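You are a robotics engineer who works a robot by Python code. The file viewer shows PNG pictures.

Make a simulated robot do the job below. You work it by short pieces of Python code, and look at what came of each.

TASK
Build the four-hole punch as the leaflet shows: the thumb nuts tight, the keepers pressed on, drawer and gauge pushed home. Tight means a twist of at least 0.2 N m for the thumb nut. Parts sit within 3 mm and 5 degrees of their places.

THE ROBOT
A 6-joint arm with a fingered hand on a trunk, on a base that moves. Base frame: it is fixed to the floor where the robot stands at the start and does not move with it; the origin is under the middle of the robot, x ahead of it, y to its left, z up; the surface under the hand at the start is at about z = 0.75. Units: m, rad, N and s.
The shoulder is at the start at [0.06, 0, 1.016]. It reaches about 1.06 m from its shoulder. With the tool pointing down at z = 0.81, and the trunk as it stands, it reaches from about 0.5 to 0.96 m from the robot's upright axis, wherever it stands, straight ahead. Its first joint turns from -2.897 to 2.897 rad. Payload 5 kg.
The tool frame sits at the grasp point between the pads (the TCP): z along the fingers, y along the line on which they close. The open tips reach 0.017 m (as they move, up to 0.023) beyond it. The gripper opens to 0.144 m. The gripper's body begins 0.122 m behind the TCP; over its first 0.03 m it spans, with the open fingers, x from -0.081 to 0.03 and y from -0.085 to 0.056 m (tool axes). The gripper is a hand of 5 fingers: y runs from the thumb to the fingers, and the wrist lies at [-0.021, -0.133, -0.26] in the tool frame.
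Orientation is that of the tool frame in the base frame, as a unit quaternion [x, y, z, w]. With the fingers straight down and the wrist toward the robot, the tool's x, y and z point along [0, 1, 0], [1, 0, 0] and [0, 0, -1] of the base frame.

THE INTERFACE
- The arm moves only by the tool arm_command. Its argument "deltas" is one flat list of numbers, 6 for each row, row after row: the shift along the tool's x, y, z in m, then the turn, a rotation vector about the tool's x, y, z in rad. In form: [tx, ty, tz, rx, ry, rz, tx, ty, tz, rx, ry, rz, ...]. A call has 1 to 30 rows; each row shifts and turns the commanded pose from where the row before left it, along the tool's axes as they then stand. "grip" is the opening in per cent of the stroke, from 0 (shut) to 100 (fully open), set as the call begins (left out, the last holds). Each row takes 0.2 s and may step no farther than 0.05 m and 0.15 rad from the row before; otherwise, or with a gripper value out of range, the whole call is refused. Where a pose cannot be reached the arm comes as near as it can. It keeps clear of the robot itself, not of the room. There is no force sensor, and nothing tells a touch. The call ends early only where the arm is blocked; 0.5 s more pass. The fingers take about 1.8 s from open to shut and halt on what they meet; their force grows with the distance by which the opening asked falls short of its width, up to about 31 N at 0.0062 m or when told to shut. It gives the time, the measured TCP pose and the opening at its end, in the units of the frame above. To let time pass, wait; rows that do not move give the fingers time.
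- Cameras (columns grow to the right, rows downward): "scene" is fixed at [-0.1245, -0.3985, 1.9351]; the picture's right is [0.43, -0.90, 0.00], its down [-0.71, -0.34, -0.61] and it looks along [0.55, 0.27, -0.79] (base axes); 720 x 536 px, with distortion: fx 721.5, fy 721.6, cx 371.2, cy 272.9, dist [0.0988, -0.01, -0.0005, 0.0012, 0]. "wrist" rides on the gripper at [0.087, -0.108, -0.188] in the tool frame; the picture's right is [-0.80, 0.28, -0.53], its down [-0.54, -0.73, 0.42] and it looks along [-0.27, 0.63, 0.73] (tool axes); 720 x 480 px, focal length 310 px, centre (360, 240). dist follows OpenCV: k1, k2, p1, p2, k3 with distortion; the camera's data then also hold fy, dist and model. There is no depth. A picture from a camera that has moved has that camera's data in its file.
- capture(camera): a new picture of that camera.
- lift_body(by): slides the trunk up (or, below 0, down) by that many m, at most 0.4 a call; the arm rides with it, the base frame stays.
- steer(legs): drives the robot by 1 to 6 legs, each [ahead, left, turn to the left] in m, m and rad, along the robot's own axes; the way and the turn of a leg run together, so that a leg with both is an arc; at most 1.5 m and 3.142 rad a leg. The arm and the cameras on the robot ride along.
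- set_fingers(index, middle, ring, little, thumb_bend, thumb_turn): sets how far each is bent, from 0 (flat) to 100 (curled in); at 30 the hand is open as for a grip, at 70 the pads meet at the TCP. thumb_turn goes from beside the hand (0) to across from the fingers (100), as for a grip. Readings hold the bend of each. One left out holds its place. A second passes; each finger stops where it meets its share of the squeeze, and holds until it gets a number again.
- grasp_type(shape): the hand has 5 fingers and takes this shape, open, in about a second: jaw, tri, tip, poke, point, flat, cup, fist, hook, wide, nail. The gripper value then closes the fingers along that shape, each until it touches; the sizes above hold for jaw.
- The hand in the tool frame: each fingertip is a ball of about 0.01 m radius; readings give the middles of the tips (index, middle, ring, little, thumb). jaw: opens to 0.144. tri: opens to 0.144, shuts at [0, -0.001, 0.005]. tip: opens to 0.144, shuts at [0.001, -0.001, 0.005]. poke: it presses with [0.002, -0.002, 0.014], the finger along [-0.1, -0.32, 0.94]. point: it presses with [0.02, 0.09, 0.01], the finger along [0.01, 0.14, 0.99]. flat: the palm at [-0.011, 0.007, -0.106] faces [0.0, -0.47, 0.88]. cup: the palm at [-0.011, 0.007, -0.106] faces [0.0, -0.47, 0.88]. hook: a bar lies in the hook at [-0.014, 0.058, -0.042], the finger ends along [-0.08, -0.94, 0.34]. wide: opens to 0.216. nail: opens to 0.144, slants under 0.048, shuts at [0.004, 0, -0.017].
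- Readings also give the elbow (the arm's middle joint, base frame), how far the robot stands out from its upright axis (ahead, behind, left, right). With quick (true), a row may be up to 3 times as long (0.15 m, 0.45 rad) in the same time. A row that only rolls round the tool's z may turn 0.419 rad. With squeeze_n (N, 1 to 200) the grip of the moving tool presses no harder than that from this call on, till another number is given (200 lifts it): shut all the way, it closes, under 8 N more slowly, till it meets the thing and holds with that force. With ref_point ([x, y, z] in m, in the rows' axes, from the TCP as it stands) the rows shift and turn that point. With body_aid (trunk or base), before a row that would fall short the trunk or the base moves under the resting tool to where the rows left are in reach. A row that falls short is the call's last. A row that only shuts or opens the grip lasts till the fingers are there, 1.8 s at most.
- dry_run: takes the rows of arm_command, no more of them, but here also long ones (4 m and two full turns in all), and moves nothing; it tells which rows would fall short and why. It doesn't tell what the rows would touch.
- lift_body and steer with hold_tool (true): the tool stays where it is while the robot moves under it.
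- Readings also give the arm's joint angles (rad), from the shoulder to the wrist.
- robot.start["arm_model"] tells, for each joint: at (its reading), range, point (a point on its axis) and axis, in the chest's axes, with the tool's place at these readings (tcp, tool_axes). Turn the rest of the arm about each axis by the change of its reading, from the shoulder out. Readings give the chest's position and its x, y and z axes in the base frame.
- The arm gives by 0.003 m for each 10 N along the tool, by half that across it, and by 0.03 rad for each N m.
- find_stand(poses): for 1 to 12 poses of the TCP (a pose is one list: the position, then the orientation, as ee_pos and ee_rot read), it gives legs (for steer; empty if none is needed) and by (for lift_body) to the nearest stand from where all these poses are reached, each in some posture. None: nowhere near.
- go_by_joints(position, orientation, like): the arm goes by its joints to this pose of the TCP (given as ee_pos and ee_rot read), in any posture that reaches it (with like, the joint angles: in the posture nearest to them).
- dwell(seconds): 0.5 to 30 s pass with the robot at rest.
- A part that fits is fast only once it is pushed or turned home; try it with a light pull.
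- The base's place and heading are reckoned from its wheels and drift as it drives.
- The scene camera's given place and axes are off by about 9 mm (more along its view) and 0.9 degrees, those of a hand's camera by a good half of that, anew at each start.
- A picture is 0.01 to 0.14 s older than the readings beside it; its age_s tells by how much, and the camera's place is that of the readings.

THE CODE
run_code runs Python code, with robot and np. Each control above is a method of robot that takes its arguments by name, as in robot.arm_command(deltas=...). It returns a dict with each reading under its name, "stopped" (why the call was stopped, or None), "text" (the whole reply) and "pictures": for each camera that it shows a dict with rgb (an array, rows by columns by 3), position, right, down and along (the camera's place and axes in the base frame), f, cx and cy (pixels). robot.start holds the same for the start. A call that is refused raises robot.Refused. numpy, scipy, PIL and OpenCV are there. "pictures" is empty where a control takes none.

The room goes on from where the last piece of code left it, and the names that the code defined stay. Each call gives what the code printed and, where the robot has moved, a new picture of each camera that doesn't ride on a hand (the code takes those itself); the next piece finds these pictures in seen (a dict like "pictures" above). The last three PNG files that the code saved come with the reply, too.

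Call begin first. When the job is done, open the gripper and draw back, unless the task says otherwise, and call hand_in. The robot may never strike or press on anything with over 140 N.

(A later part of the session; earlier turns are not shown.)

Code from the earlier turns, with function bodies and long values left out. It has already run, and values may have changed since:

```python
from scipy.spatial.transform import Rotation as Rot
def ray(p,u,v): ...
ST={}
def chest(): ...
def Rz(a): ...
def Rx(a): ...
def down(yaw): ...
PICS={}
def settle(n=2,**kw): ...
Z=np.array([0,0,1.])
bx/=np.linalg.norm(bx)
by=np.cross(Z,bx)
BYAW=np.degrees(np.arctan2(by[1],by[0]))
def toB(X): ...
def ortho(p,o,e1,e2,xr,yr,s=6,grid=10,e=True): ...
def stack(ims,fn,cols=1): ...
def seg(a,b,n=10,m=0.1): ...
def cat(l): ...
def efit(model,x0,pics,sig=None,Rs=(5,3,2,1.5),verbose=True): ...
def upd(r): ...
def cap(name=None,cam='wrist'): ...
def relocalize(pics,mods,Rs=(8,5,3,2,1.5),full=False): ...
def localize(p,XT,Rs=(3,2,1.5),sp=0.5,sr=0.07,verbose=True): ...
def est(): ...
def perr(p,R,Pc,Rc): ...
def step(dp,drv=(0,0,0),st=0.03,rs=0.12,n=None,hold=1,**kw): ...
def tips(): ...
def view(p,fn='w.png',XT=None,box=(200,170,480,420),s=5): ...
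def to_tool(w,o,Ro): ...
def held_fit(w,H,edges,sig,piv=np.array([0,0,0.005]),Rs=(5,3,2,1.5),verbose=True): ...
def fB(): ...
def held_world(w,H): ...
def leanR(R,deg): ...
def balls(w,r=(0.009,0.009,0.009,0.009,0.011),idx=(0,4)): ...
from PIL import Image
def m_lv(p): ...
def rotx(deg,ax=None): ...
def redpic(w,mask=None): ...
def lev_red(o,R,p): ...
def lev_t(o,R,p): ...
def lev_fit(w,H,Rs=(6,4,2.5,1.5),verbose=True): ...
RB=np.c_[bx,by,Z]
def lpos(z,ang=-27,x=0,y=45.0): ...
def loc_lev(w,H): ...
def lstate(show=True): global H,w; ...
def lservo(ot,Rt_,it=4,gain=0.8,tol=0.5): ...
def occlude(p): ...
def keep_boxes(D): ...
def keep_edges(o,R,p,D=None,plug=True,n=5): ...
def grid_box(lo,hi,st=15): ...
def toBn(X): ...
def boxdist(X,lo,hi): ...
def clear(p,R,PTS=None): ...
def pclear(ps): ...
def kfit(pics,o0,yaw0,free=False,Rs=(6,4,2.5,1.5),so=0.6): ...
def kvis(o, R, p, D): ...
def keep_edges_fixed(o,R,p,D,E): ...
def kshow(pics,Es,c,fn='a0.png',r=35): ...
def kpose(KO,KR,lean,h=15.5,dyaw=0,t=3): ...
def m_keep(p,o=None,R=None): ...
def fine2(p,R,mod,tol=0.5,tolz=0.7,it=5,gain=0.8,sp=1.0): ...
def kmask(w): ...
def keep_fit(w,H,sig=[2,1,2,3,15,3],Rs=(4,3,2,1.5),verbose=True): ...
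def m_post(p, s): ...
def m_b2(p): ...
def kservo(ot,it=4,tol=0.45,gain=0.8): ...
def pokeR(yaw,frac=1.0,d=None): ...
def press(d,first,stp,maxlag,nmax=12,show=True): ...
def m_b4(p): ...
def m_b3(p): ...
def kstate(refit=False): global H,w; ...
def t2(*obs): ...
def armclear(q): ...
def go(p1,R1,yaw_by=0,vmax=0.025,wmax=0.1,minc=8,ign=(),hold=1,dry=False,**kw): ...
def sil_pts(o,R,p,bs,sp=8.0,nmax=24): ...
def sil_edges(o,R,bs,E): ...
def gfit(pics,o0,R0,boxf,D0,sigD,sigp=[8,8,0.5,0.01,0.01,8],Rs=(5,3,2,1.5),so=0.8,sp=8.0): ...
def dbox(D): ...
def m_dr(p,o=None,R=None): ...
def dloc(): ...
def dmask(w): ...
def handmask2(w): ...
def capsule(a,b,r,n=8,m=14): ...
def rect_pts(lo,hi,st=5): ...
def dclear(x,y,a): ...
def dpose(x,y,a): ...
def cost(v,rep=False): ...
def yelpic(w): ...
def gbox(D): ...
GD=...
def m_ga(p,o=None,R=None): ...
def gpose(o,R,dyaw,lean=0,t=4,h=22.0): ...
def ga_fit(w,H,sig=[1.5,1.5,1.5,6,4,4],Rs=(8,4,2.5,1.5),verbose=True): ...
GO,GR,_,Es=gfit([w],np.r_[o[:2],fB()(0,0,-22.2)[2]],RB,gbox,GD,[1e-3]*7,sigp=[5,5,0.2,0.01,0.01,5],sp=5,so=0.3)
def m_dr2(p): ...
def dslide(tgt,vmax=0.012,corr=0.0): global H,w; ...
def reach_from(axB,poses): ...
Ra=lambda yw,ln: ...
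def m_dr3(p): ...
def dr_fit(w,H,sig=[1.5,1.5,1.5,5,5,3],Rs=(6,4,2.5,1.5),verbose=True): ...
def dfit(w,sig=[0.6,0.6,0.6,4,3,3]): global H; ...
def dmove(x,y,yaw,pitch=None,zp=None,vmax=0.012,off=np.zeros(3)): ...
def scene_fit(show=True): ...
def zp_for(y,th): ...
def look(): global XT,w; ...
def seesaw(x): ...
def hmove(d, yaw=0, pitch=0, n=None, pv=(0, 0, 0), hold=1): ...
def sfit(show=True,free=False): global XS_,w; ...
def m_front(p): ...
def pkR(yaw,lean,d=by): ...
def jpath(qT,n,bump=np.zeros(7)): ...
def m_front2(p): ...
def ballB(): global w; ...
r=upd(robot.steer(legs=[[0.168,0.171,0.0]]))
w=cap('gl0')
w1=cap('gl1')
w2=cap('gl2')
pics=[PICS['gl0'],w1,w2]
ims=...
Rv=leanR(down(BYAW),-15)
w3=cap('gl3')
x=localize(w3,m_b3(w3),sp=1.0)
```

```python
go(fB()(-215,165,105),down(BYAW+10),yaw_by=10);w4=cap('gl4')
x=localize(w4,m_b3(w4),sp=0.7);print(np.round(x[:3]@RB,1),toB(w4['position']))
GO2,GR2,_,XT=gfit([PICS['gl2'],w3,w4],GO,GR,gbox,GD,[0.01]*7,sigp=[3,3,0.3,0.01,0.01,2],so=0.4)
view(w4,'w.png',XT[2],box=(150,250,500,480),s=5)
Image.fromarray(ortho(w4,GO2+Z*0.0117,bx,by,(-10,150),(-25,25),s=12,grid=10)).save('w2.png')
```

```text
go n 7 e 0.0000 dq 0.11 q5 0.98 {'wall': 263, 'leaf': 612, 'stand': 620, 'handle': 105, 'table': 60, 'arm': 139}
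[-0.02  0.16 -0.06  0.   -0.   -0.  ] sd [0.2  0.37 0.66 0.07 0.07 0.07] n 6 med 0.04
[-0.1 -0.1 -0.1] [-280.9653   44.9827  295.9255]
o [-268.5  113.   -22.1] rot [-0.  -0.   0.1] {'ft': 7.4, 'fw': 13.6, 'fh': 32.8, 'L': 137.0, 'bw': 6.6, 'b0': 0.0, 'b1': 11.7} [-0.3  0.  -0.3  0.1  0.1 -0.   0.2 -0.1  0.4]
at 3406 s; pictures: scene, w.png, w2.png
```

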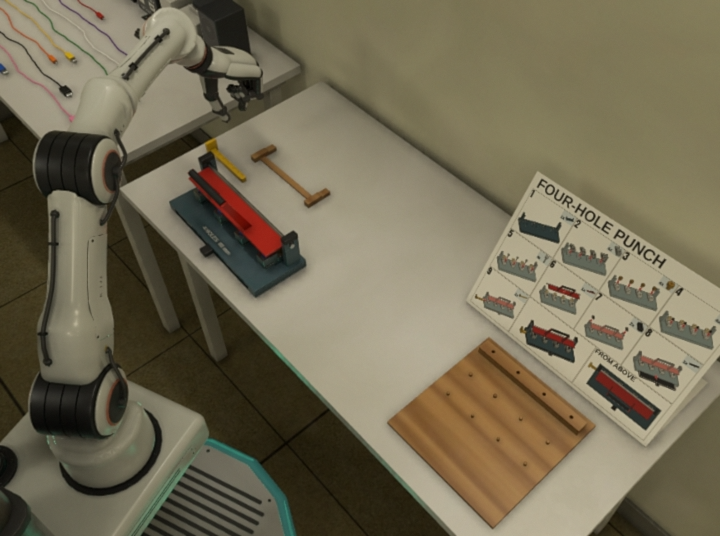

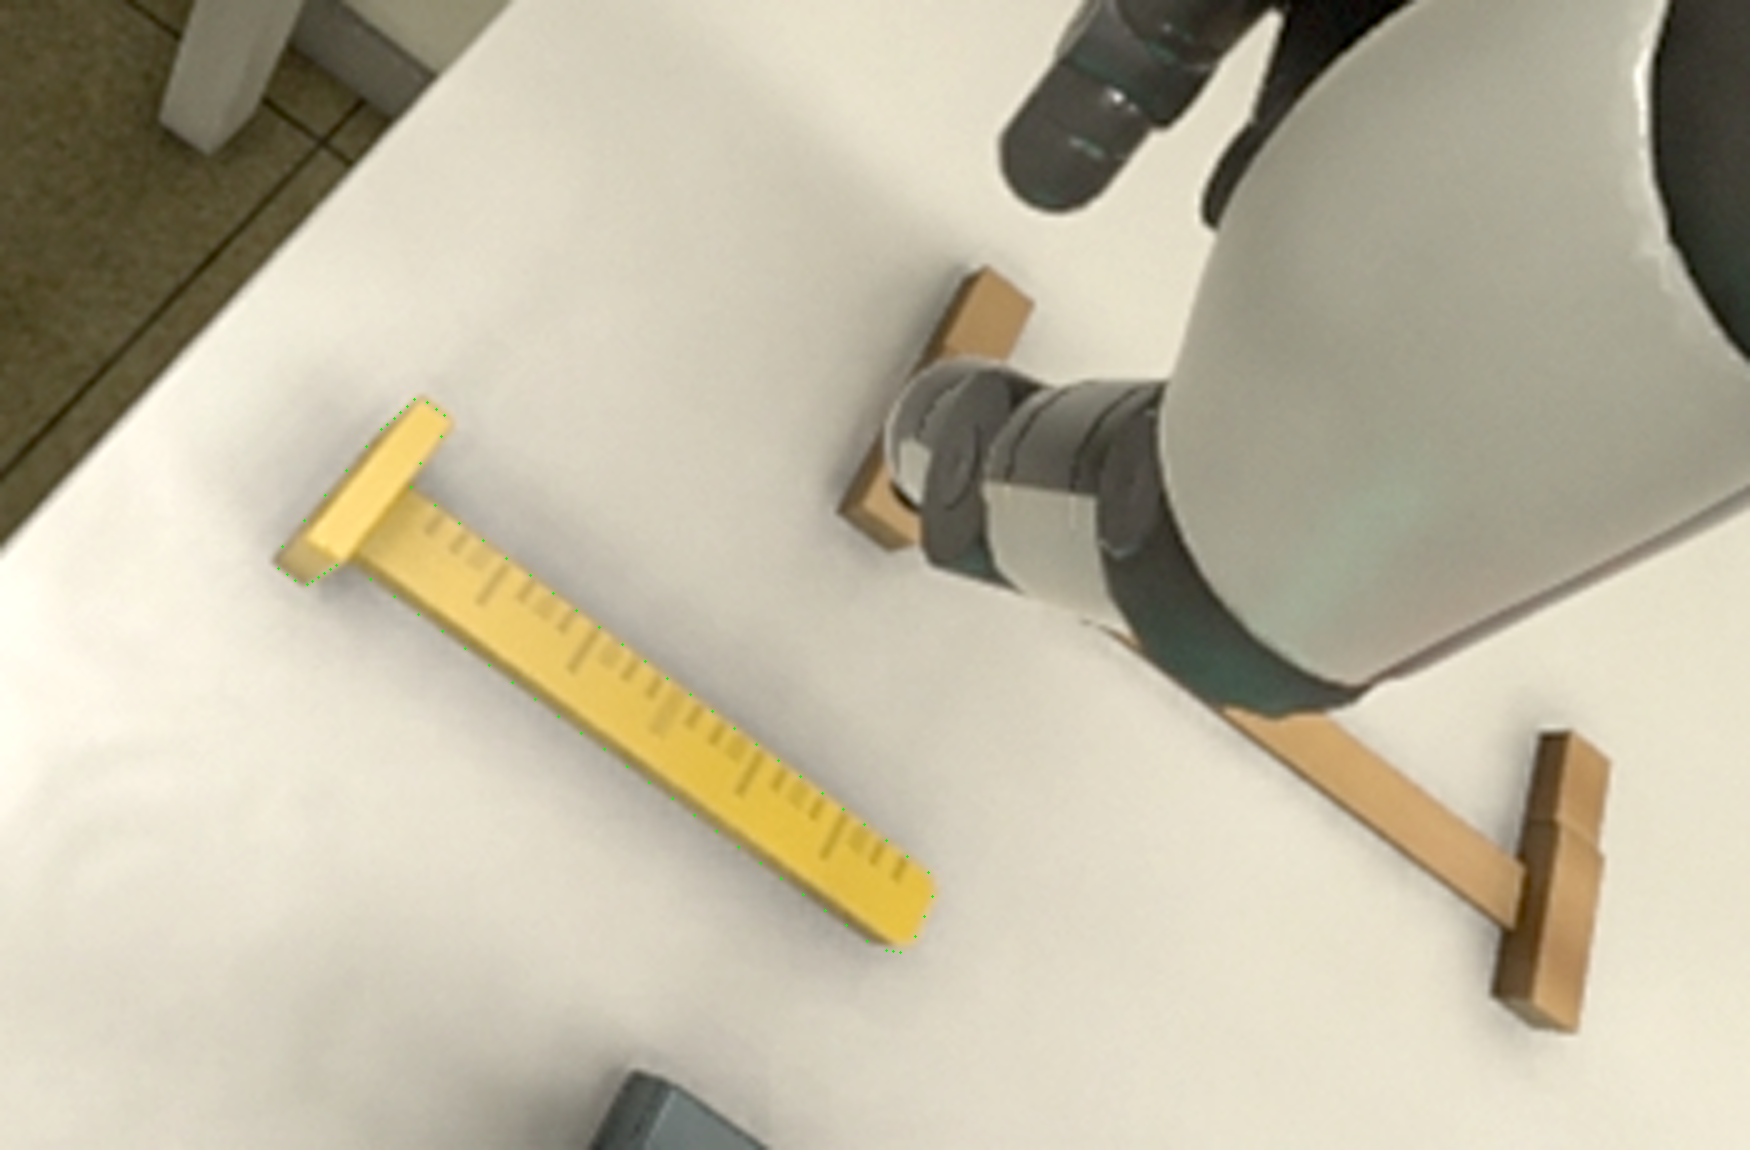

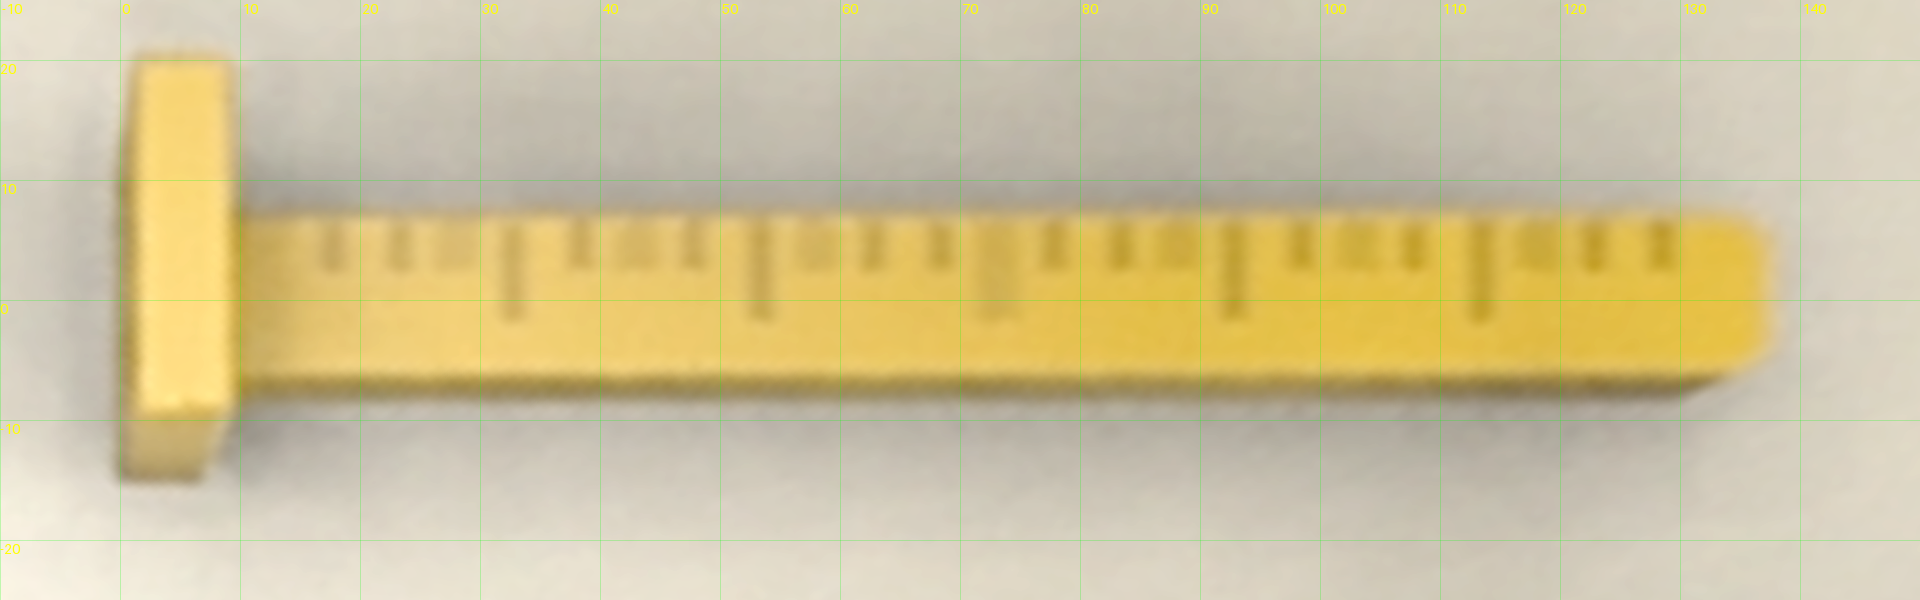

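```python
GO,GR=GO2,GR2
c,C=chest()
P1=[]
for ln in(0,20,-20):
    P1.append(('pick %d'%ln,*gpose(GO,GR,-90,lean=ln,h=26.5)))
    for x in(-310,-215): P1.append(('ins %d %d'%(ln,x),*gpose(fB()(x,32.3,-17),RB,-90,lean=ln,h=26.5)))
print(np.round(gpose(GO,GR,-90,lean=20)[1].T@RB,2))
for ax in[(100,-490),(0,-490),(-60,-490)]:
    print(ax);reach_from(ax,P1)
```

```text
[[-0.    0.94  0.34]
 [ 1.   -0.02  0.07]
 [ 0.07  0.34 -0.94]]
(100, -490)
   pick 0 [-0.35  0.96  0.    0.84 -1.38  2.32  1.45] 0.0
   ins 0 -310 [-0.47  0.85  0.    1.02 -1.3   2.32  1.6 ] 0.0
   ins 0 -215 [-0.37  0.62  0.    1.4  -1.17  2.03  1.76] 0.0
   pick 20 [-0.43  0.76  0.    1.25 -1.29  1.89  2.1 ] 0.0
   ins 20 -310 [-0.57  0.7   0.    1.33 -1.27  1.97  2.17] 0.0
   ins 20 -215 [-0.48  0.5   0.    1.66 -1.21  1.76  2.28] 0.0
   pick -20 [-0.27  1.13  0.    0.54 -1.72  2.86  0.72] 0.0299
   ins -20 -310 [-0.38  1.03  0.    0.72 -1.63  2.86  0.87] 0.0172
   ins -20 -215 [-0.28  0.84  0.    1.05 -1.37  2.51  1.12] 0.0
(0, -490)
   pick 0 [-0.23  0.72  0.    1.25 -1.22  2.    1.64] 0.0
   ins 0 -310 [-0.37  0.61  0.    1.41 -1.17  2.02  1.77] 0.0
   ins 0 -215 [-0.24  0.45  0.    1.67 -1.13  1.83  1.82] 0.0
   pick 20 [-0.32  0.56  0.    1.57 -1.24  1.67  2.2 ] 0.0
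   ins 20 -310 [-0.47  0.49  0.    1.67 -1.21  1.75  2.29] 0.0
   ins 20 -215 [-0.35  0.32  0.    1.92 -1.21  1.59  2.33] 0.0
   pick -20 [-0.16  1.    0.    0.78 -1.57  2.64  0.86] 0.0
   ins -20 -310 [-0.28  0.83  0.    1.07 -1.36  2.49  1.14] 0.0
   ins -20 -215 [-0.16  0.65  0.    1.37 -1.23  2.22  1.27] 0.0
(-60, -490)
   pick 0 [-0.16  0.62  0.    1.42 -1.19  1.87  1.69] 0.0
   ins 0 -310 [-0.29  0.5   0.    1.58 -1.14  1.9   1.8 ] 0.0
   ins 0 -215 [-0.15  0.36  0.    1.8  -1.13  1.73  1.82] 0.0
   pick 20 [-0.24  0.46  0.    1.72 -1.24  1.56  2.24] 0.0
   ins 20 -310 [-0.4   0.38  0.    1.84 -1.21  1.65  2.32] 0.0
   ins 20 -215 [-0.25  0.23  0.    2.05 -1.22  1.49  2.34] 0.0
   pick -20 [-0.09  0.87  0.    1.01 -1.39  2.38  1.04] 0.0
   ins -20 -310 [-0.2   0.71  0.    1.28 -1.26  2.3   1.24] 0.0
   ins -20 -215 [-0.07  0.57  0.    1.5  -1.2   2.09  1.3 ] 0.0
at 3406 s; pictures: none, as the robot has not moved
```

```python
go(fB()(-200,60,225),down(BYAW+10))
go(fB()(0,-110,225),down(BYAW+10),vmax=0.035)
print(ST['stands out'],np.round(ST['joint angles'],2))
r=upd(robot.steer(legs=[[0.093,0.232,0.0]]));print(r['stopped'],ST['robot x, y, heading'],toB(chest()[0]),toB(est()[0]))
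w0=cap('gm0');view(w0,'w.png',m_b3(w0),box=(0,0,720,480),s=2)
```

```text
go n 10 e 0.0000 dq 0.05 q5 0.99 {'wall': 263, 'leaf': 611, 'stand': 620, 'handle': 101, 'table': 115, 'arm': 141}
go n 12 e 0.0000 dq 0.10 q5 1.13 {'wall': 370, 'leaf': 567, 'stand': 559, 'handle': 51, 'table': 231, 'arm': 215}
[0.523, 0.319, 0.319, 0.319] [-0.44 -0.45  0.    2.1  -0.78  1.18  0.5 ]
None [0.2139, 0.4724, -0.006] [  41.9347 -493.3286  142.9127] [-242.3912 -115.4273  223.4429]
at 3414 s; pictures: scene, w.png
```

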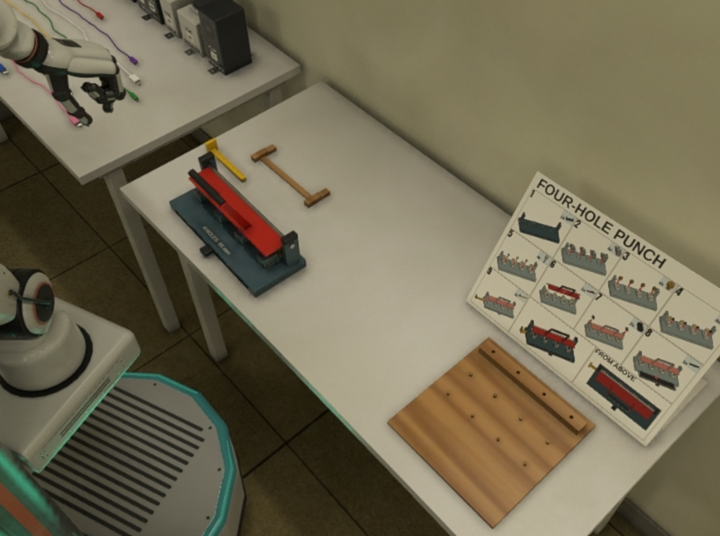

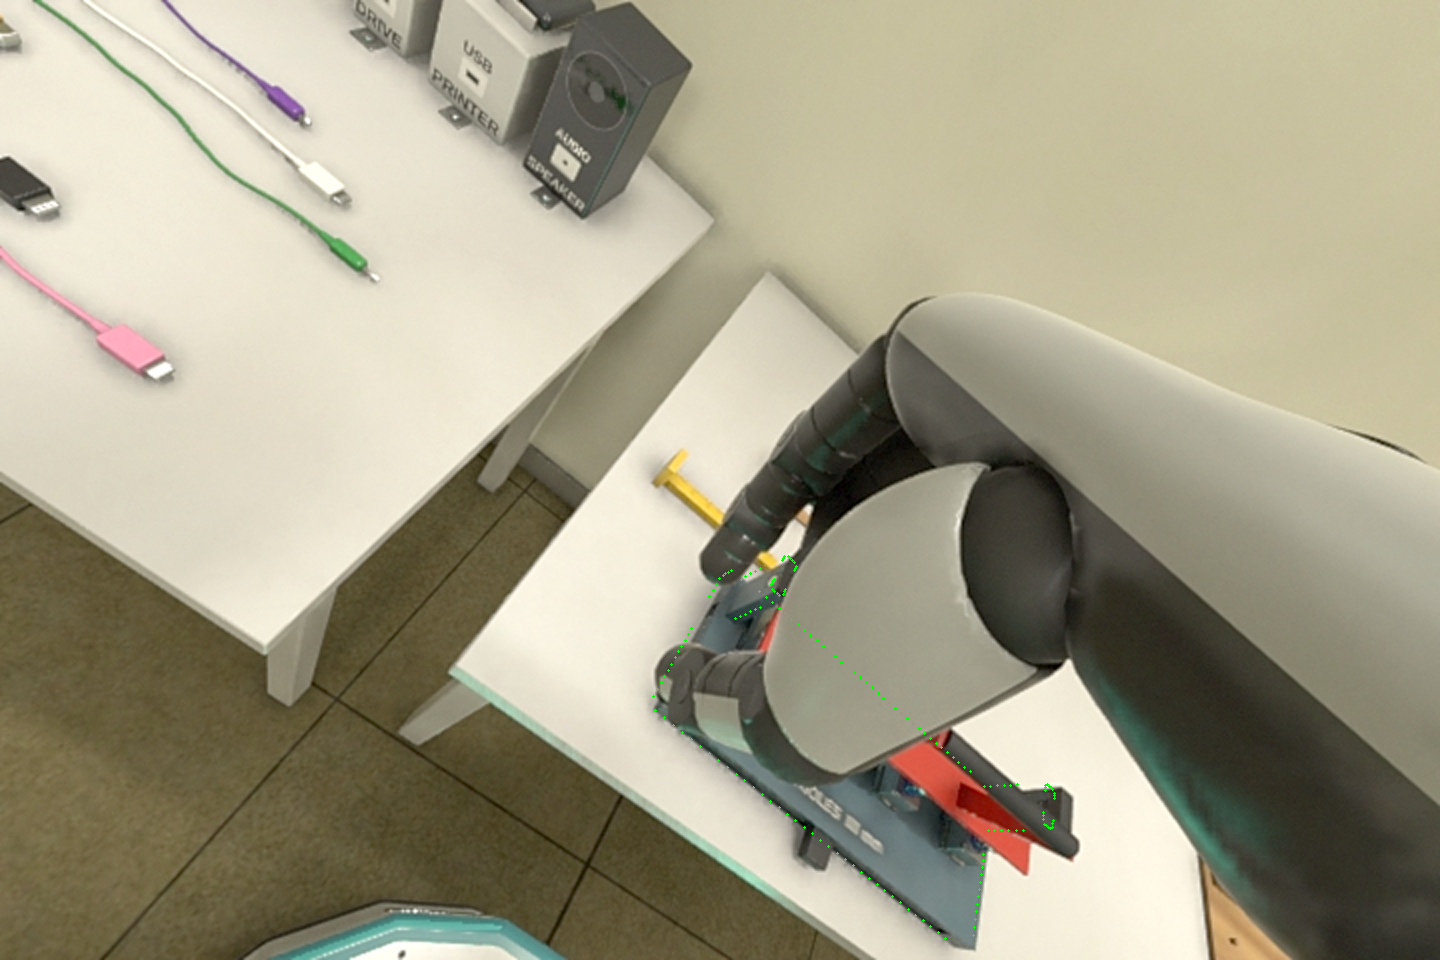

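```python
go(fB()(-215,-10,190),down(BYAW-40),yaw_by=-50);w1=cap('gm1')
go(fB()(-240,70,130),down(BYAW-75),yaw_by=-35);w2=cap('gm2')
pics=[w0,w1,w2];x=relocalize(pics,[m_b3]*3);x=relocalize(pics,[m_b3]*3,Rs=(3,2,1.5))
def tri2(obs):
    A=np.zeros((3,3));b=np.zeros(3)
    for p,(u,v) in obs:
        o,d=ray(p,u,v);d=d/np.linalg.norm(d);M=np.eye(3)-np.outer(d,d);A+=M;b+=M@o
    return np.round(toB(np.linalg.solve(A,b)))
g1=PICS['gl1']
print('speaker foot',tri2([(w0,(293,108)),(g1,(120+473/2,100+82/2))]),'table corner',tri2([(w0,(356.5,109.5)),(g1,(120+600/2,100+129/2))]))
ims=[view(p,'x.png',cat([m_b3(p),sil_edges(GO,GR,gbox(GD),sil_pts(GO,GR,p,gbox(GD)))]),box=(60,0,660,480),s=1) for p in pics[1:]];stack(ims,'x.png',2)
view(w2,'w.png',cat([m_b3(w2),sil_edges(GO,GR,gbox(GD),sil_pts(GO,GR,w2,gbox(GD)))]),box=(100,100,600,480),s=3)
```

```text
go n 14 e 0.0000 dq 0.08 q5 1.18 {'wall': 444, 'leaf': 689, 'stand': 683, 'handle': 95, 'table': 198, 'arm': 249}
go n 10 e 0.0000 dq 0.07 q5 1.60 {'wall': 333, 'leaf': 689, 'stand': 684, 'handle': 93, 'table': 138, 'arm': 237}
[ 2.92  2.23 -0.71  0.11 -0.    0.01] sd [0.12 0.43 0.21 0.05 0.01 0.01] n 139 med 0.21
[-0.09 -0.1  -0.47 -0.01 -0.    0.01] sd [0.12 0.41 0.21 0.04 0.01 0.01] n 139 med 0.22
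speaker foot [-485.  291.   -8.] table corner [-407.  484.  -27.]
at 3420 s; pictures: scene, x.png, w.png
```

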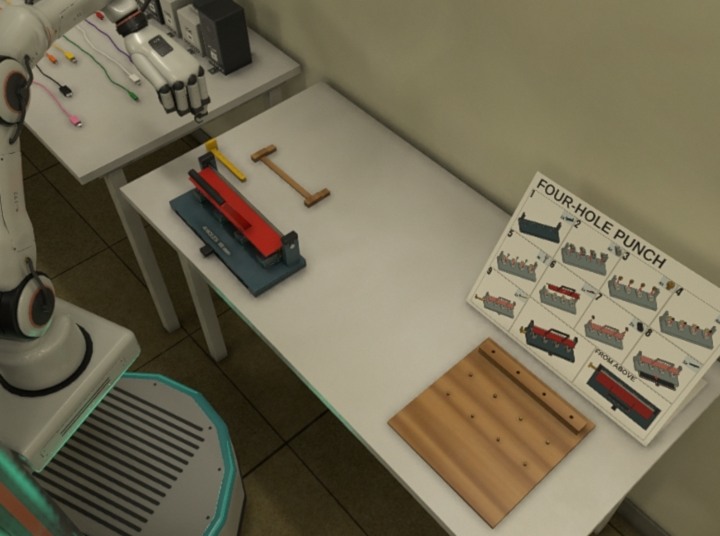

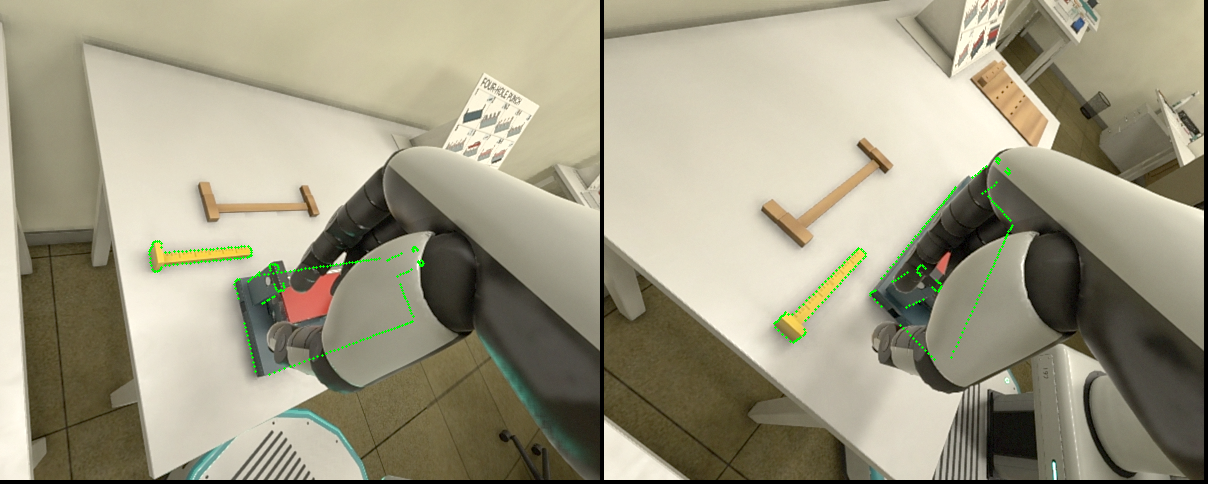

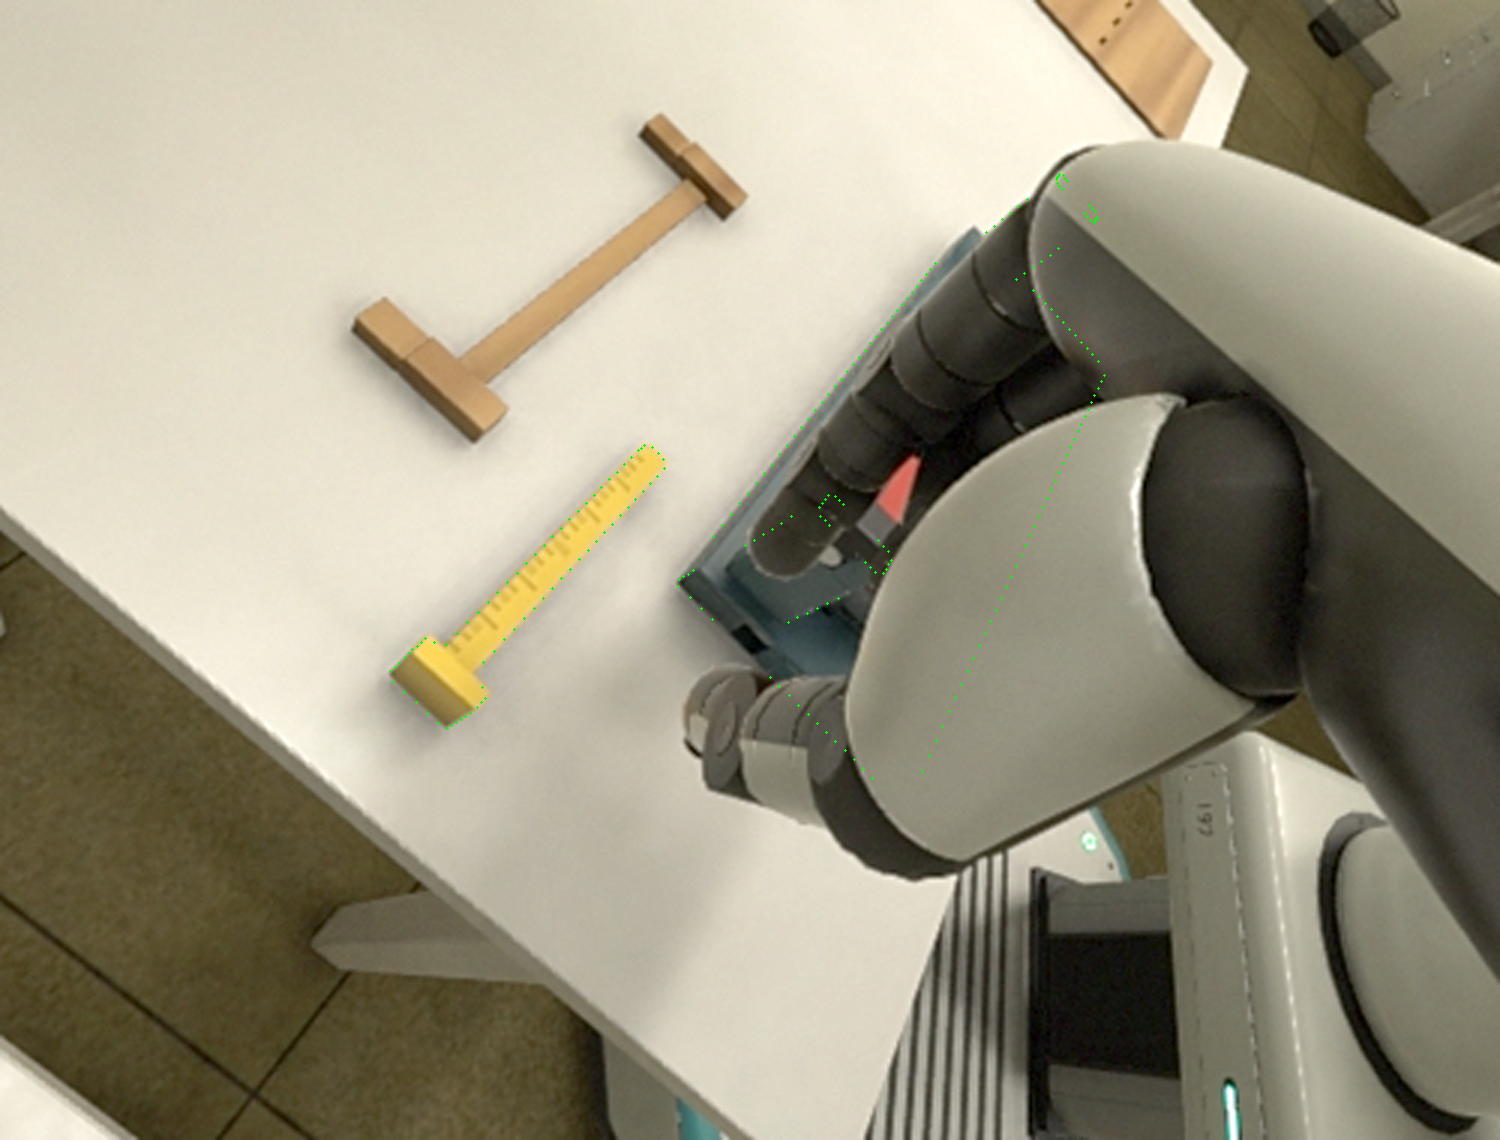

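```python
def gpose2(o,R,lean=0,h=26.0):
    yaw=np.degrees(np.arctan2(R[1,1],R[0,1]))-90;Rg=leanR(down(yaw),lean)@Rx(-4)@Rz(3.5)
    return o+R@np.array([GD['ft']/2,0,h])*1e-3-Rg@np.array([0.0011,-0.0012,0.0049]),Rg
pg,Rg=gpose2(GO,GR)
settle(3,grip=16,squeeze_n=5);print(tips())
go(pg+Z*0.07,Rg,yaw_by=-15)
go(pg+Z*0.028,Rg)
def m_ga3(p):
    p['mask']=kmask(p);return m_ga(p)
w=fine2(pg+Z*0.028,Rg,m_ga3,tol=0.6,tolz=0.8,it=3)
view(w,'w.png',cat([m_ga(w),balls(w)]),box=(250,170,450,400),s=6)
```

```text
[[0.9, 19.3, 5.4], [-11.3, -5.9, -67.1], [-0.8, -21.7, 3.6]]
go n 6 e 0.0000 dq 0.10 q5 2.00 {'wall': 259, 'leaf': 690, 'stand': 687, 'handle': 114, 'table': 85, 'arm': 214}
go n 3 e 0.0000 dq 0.08 q5 2.24 {'wall': 257, 'leaf': 687, 'stand': 684, 'handle': 157, 'table': 43, 'arm': 197}
fine2 3 err B [-0.02 -0.18  0.  ] [-0.14 -0.1   0.08] vis-est [-0.7  0.9  0.4]
at 3426 s; pictures: scene, w.png
```

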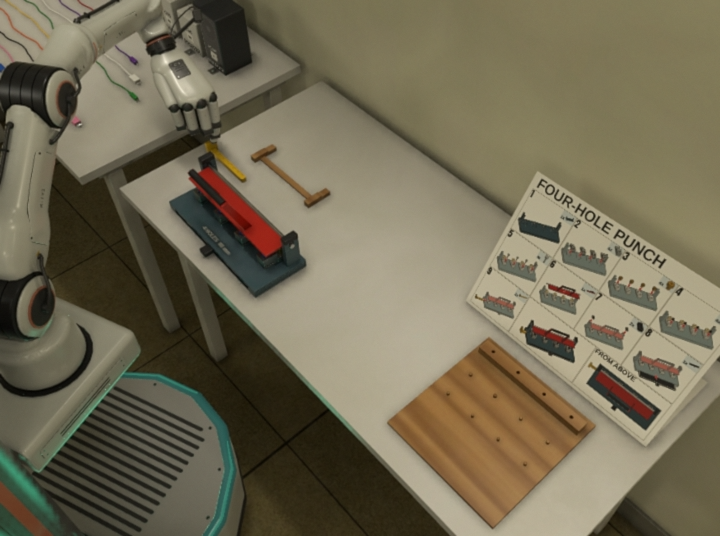

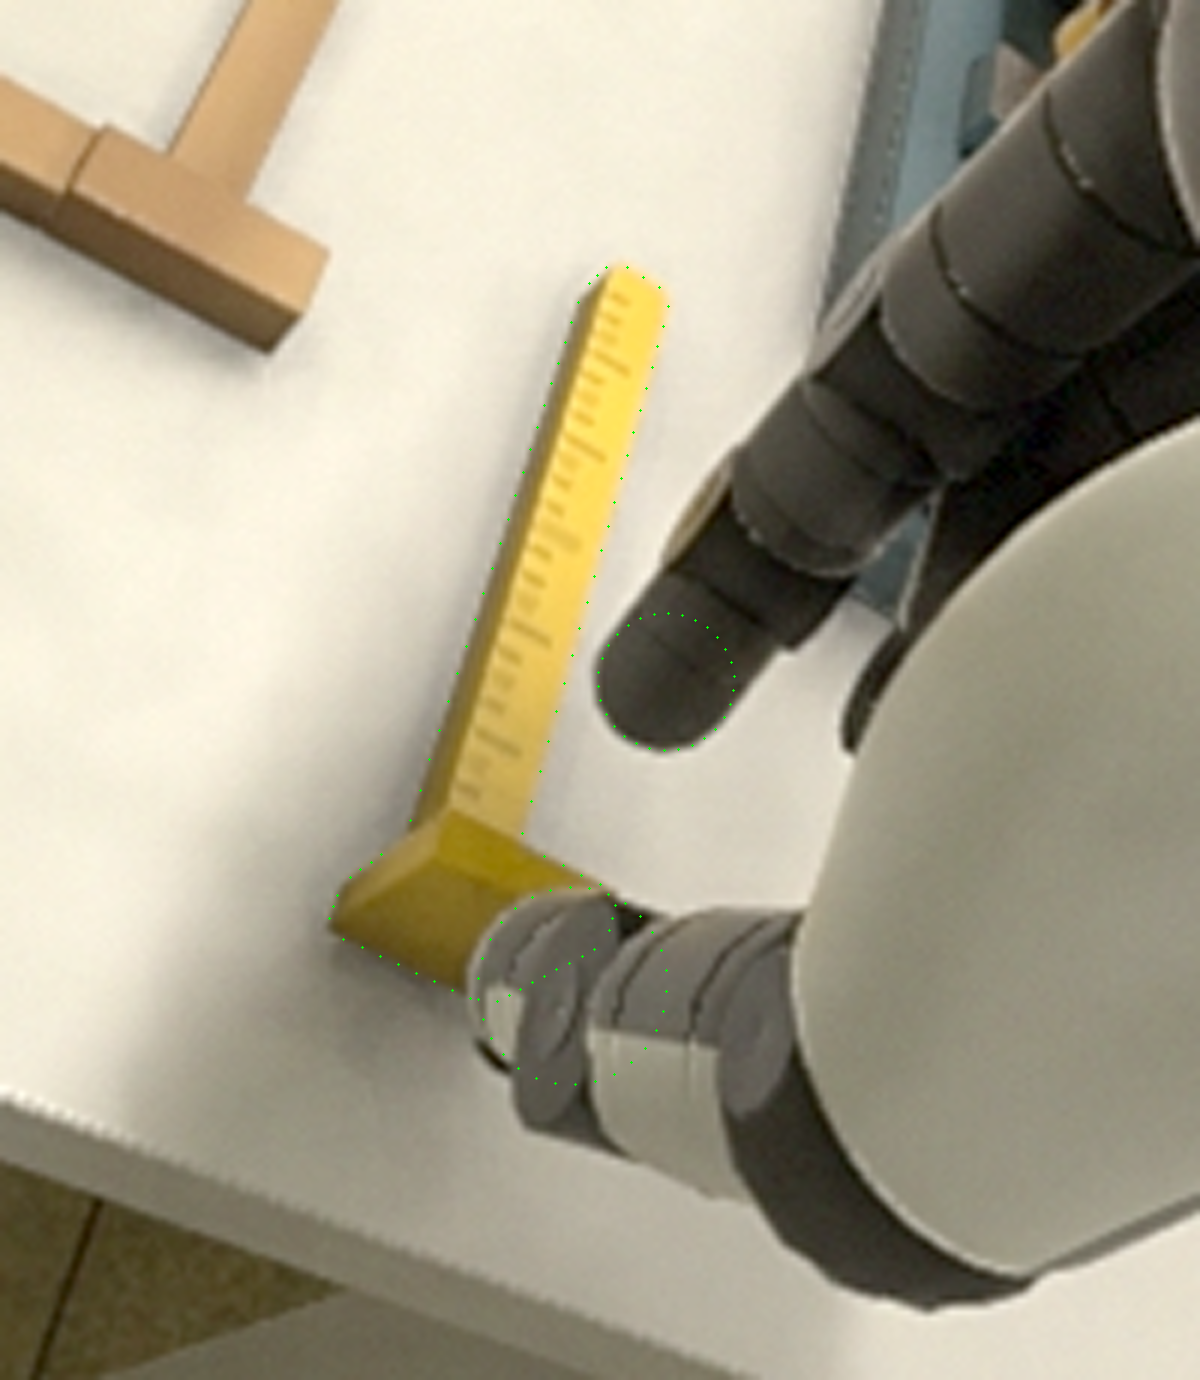

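```python
pg,Rg=gpose2(GO,GR,h=25.0)
step(-Z*0.024,st=0.006)
w=cap('cur');x=localize(w,m_ga3(w),sp=1.0,verbose=False,Rs=(4,2.5,1.5));dp,dr=perr(pg,Rg,w['Pt'],w['Rt']);print(np.round(dp@RB*1e3,1),np.round(np.degrees(dr),2))
step(dp,st=0.003)
w=cap('cur');x=localize(w,m_ga3(w),sp=1.0,verbose=False,Rs=(4,2.5,1.5));dp,dr=perr(pg,Rg,w['Pt'],w['Rt']);print(np.round(dp@RB*1e3,1),np.round(np.degrees(dr),2),np.round(x[:3]@RB,1))
HG0=to_tool(w,GO,GR);H=HG0;wg0=w
settle(5,grip=0,squeeze_n=5);settle(3);print(tips())
w=cap('cur');H,XT=ga_fit(w,H)
settle(4,squeeze_n=14);print(tips())
w=cap('cur');H,XT=ga_fit(w,HG0)
a=view(wg0,'x.png',balls(wg0),box=(290,170,430,370),s=6);b=view(w,'x.png',cat([XT,balls(w)]),box=(290,170,430,370),s=6);stack([a,b],'w.png',2)
```

```text
[ 0.6 -0.1 -4.2] [ 0.27 -0.04 -0.07]
[-1.2  0.9  0.1] [ 0.22 -0.04 -0.02] [-1.3 -1.4  0.2]
[[1.6, 11.5, 4.4], [-11.6, -3.0, -79.7], [0.4, -13.5, 3.7]]
in hand: shift [ 3.4 -0.5 -0.7] turn [-0.52  0.03  0.19] w 0.0066 t 3430.4
[[1.7, 11.2, 5.9], [-12.1, -2.8, -83.8], [0.9, -10.5, 4.3]]
in hand: shift [3.4 0.1 0.4] turn [-0.99  0.32  0.41] w 0.0043 t 3431.3
at 3431 s; pictures: scene, x.png, w.png
```

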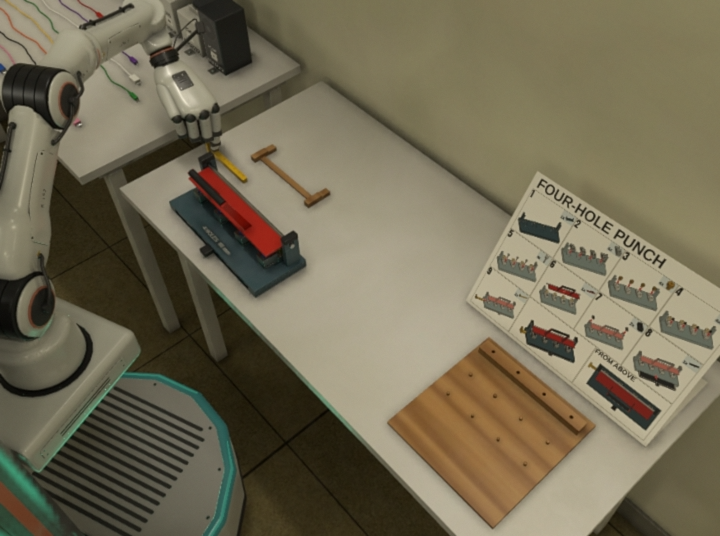

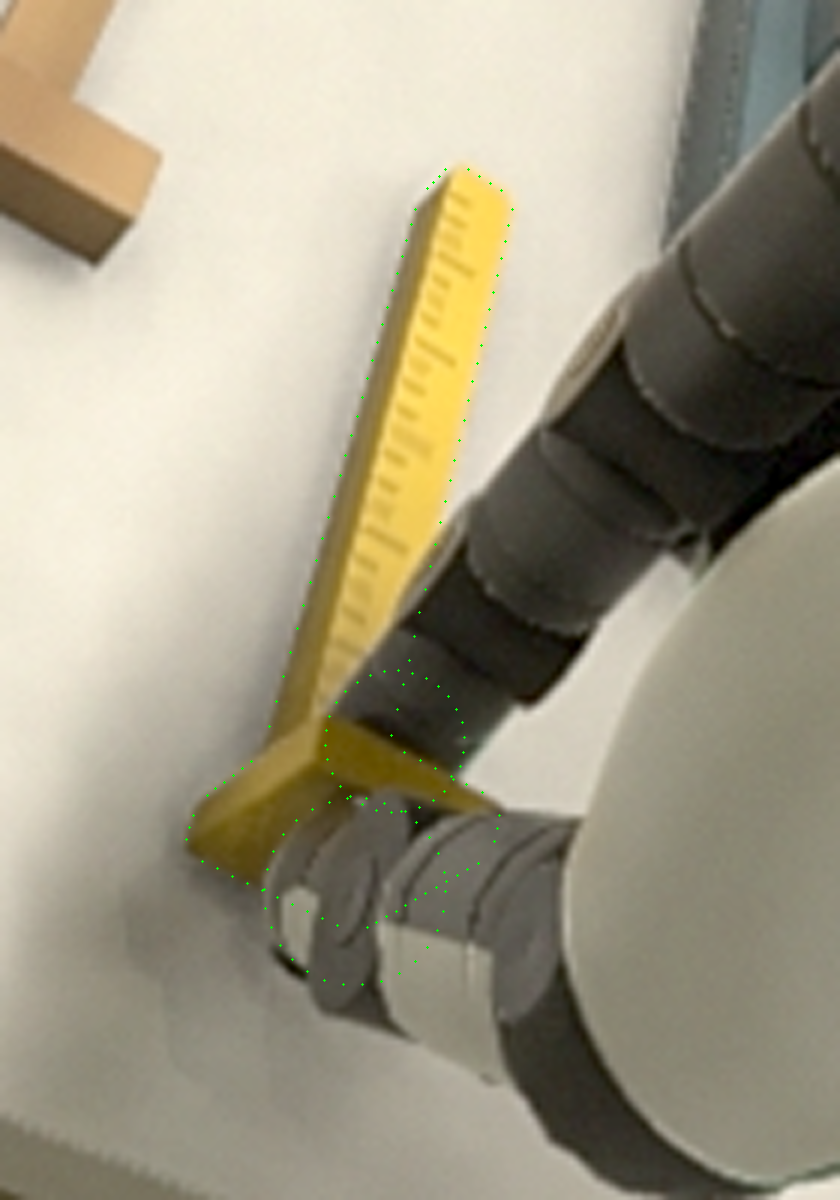

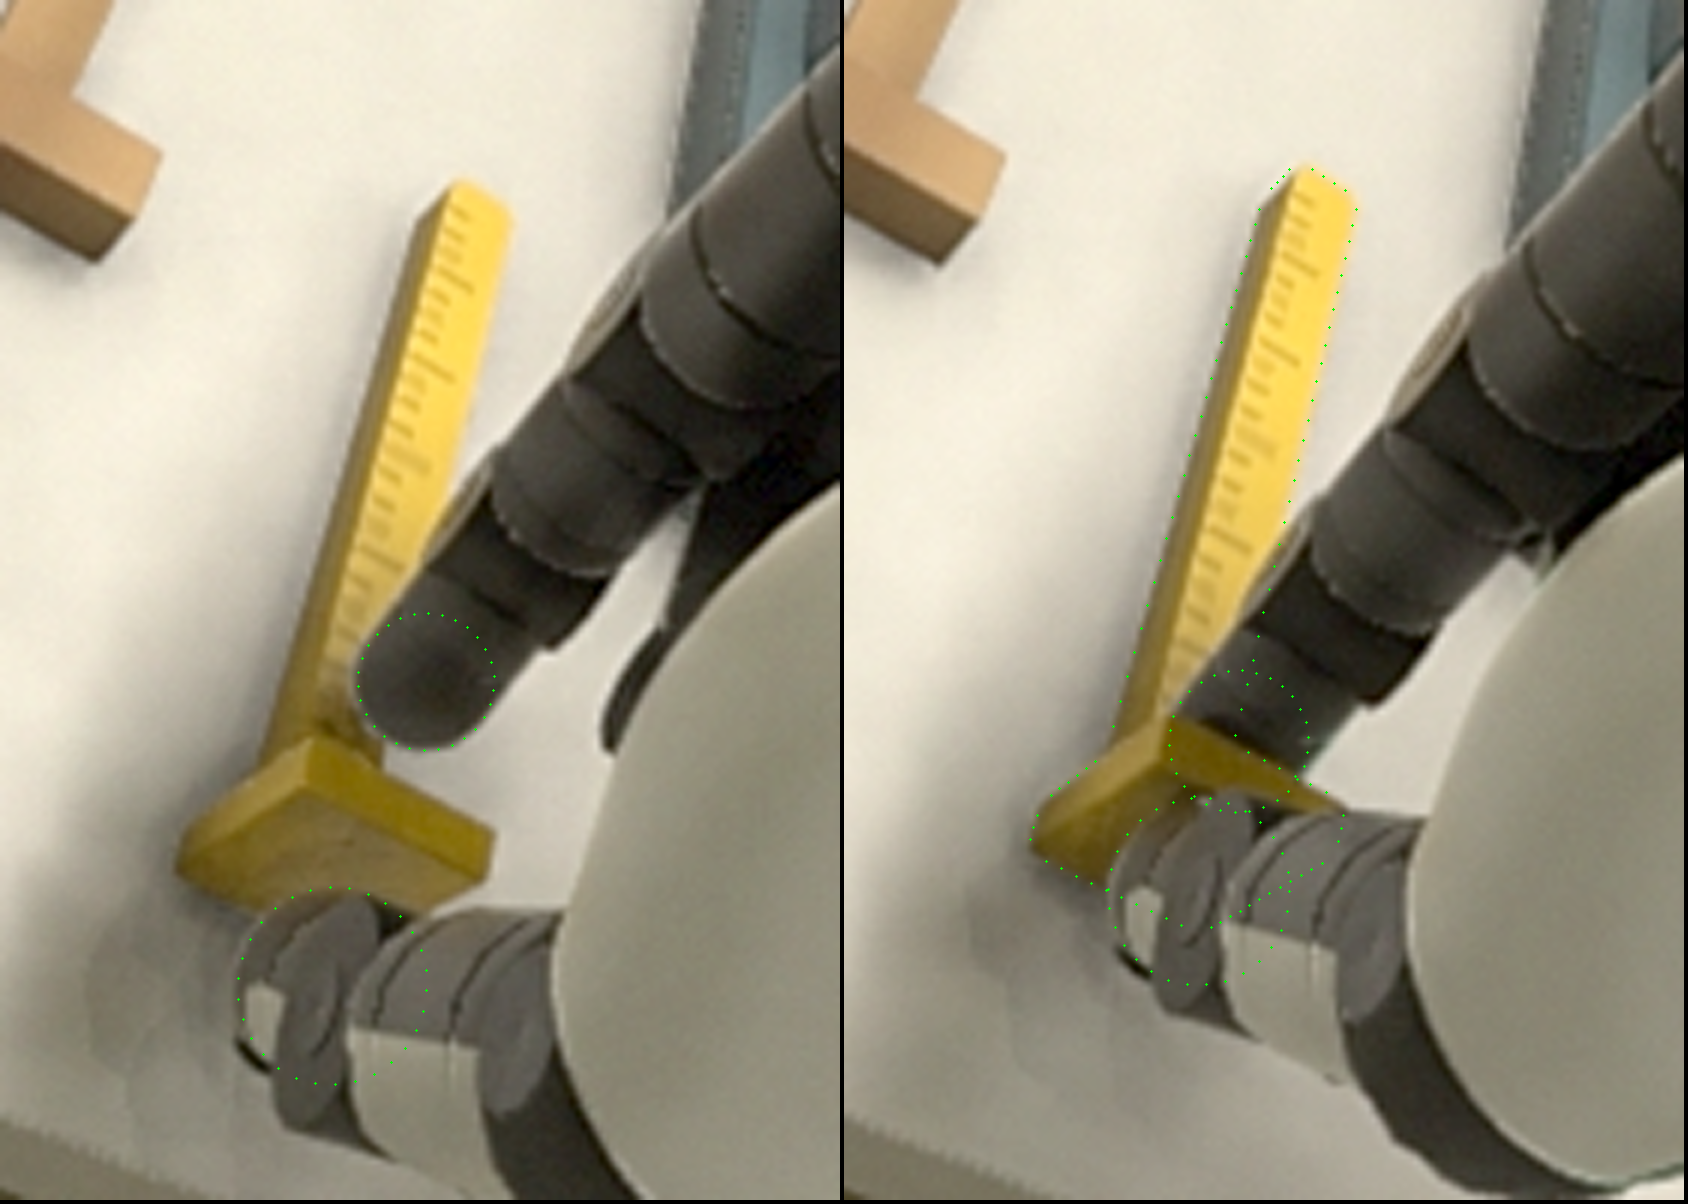

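```python
def gedges(o,R,D):
    g=lambda a,b,c:o+R@np.array([a,b,c])*1e-3
    L,a,b,c_,h=D['L'],D['a'],D['b'],D['c'],11.8
    return cat([seg(g(16,a,0),g(131,a,0),24),seg(g(26,b,h),g(131,b,h),22),seg(g(70,-c_,h),g(131,-c_,h),14),seg(g(L,-3.8,h),g(L,3.8,h),10),
      seg(g(0,13.6,3),g(0,13.6,30),8),seg(g(7.4,13.6,2),g(7.4,13.6,30),8),seg(g(7.4,12,32.8),g(7.4,7,32.8),3),seg(g(0,12,0),g(0,5,0),5),seg(g(1,13.6,0),g(6.5,13.6,0),4)])
GE=dict(L=137.3,a=6.7,b=6.7,c=6.7);kk=list(GE);q=dict(wg0);q['mask']=kmask(wg0)
x=efit(lambda x,p:gedges(GO,GR,{k:GE[k]+v for k,v in zip(kk,x)}),np.zeros(4),[q],sig=[1]*4,Rs=(2.5,1.5))
GE={k:GE[k]+v for k,v in zip(kk,x)};print(GE)
CG=np.array([0.0037,0,0.025])
H1=(HG0[0]+HG0[1]@np.array([0.0033,-0.0002,0]),HG0[1]);H=H1
def gfit2(w,sig=[0.4,0.4,0.4,4,4,4],extra=None):
    global H
    q=dict(w);q['mask']=kmask(w) if extra is None else kmask(w)&extra
    piv=H1[0]+H1[1]@CG;Hs=(piv+H[1]@H1[1].T@(H1[0]-piv),H[1])
    H,XT=held_fit(q,Hs,lambda o,R,p:gedges(o,R,GE),sig,piv=piv,Rs=(6,4,2.5,1.5),verbose=False)
    o,R=held_world(w,H)
    print('in hand',np.round((H[0]+H[1]@CG-piv)@H1[1]*1e3,1),np.round(np.degrees(Rot.from_matrix(H1[1].T@H[1]).as_rotvec()),2),'t',ST['t'],'| o',np.round(toB(o),1),np.round(np.degrees(Rot.from_matrix(RB.T@R).as_rotvec()),2),'tip bottom',np.round(toB(o+R@np.array([0.1373,0,0])),1))
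    return XT
w=cap('cur');XT=gfit2(w)
step(Z*0.018,st=0.006);w=cap('cur');XT=gfit2(w)
for i in range(3):
    settle(12);w=cap('cur');XT=gfit2(w)
print(tips())
view(w,'w.png',XT,box=(290,170,430,370),s=6)
```

```text
[-0.37 -0.09 -0.05 -0.28] sd [0.21 0.08 0.09 0.12] n 98 med 0.08
{'L': np.float64(136.93063823060336), 'a': np.float64(6.606870643626269), 'b': np.float64(6.648564727959969), 'c': np.float64(6.417055671927802)}
in hand [ 0.3 -0.2  0.2] [-0.02  0.22  0.42] t 3431.3 | o [-264.3  113.5  -21.9] [-0.05  0.23  0.61] tip bottom [-127.   115.   -22.4]
in hand [ 0.3 -0.2  0.3] [0.09 1.74 0.23] t 3432.4 | o [-265.2  114.9   -2.9] [0.09 1.86 0.34] tip bottom [-128.   115.7   -7.3]
in hand [ 0.1 -0.2  0.2] [-0.04  1.35  0.29] t 3434.9 | o [-265.2  115.    -3. ] [-0.01  1.47  0.49] tip bottom [-127.9  116.2   -6.5]
in hand [ 0.1 -0.2  0.2] [0.08 1.33 0.26] t 3437.4 | o [-265.2  115.1   -3. ] [0.11 1.45 0.46] tip bottom [-127.9  116.2   -6.4]
in hand [ 0.1 -0.2  0.2] [0.1  1.36 0.26] t 3439.9 | o [-265.2  115.1   -3. ] [0.13 1.49 0.46] tip bottom [-127.9  116.2   -6.5]
[[1.7, 11.2, 5.9], [-12.1, -2.8, -83.8], [0.9, -10.5, 4.3]]
at 3440 s; pictures: scene, w.png
```

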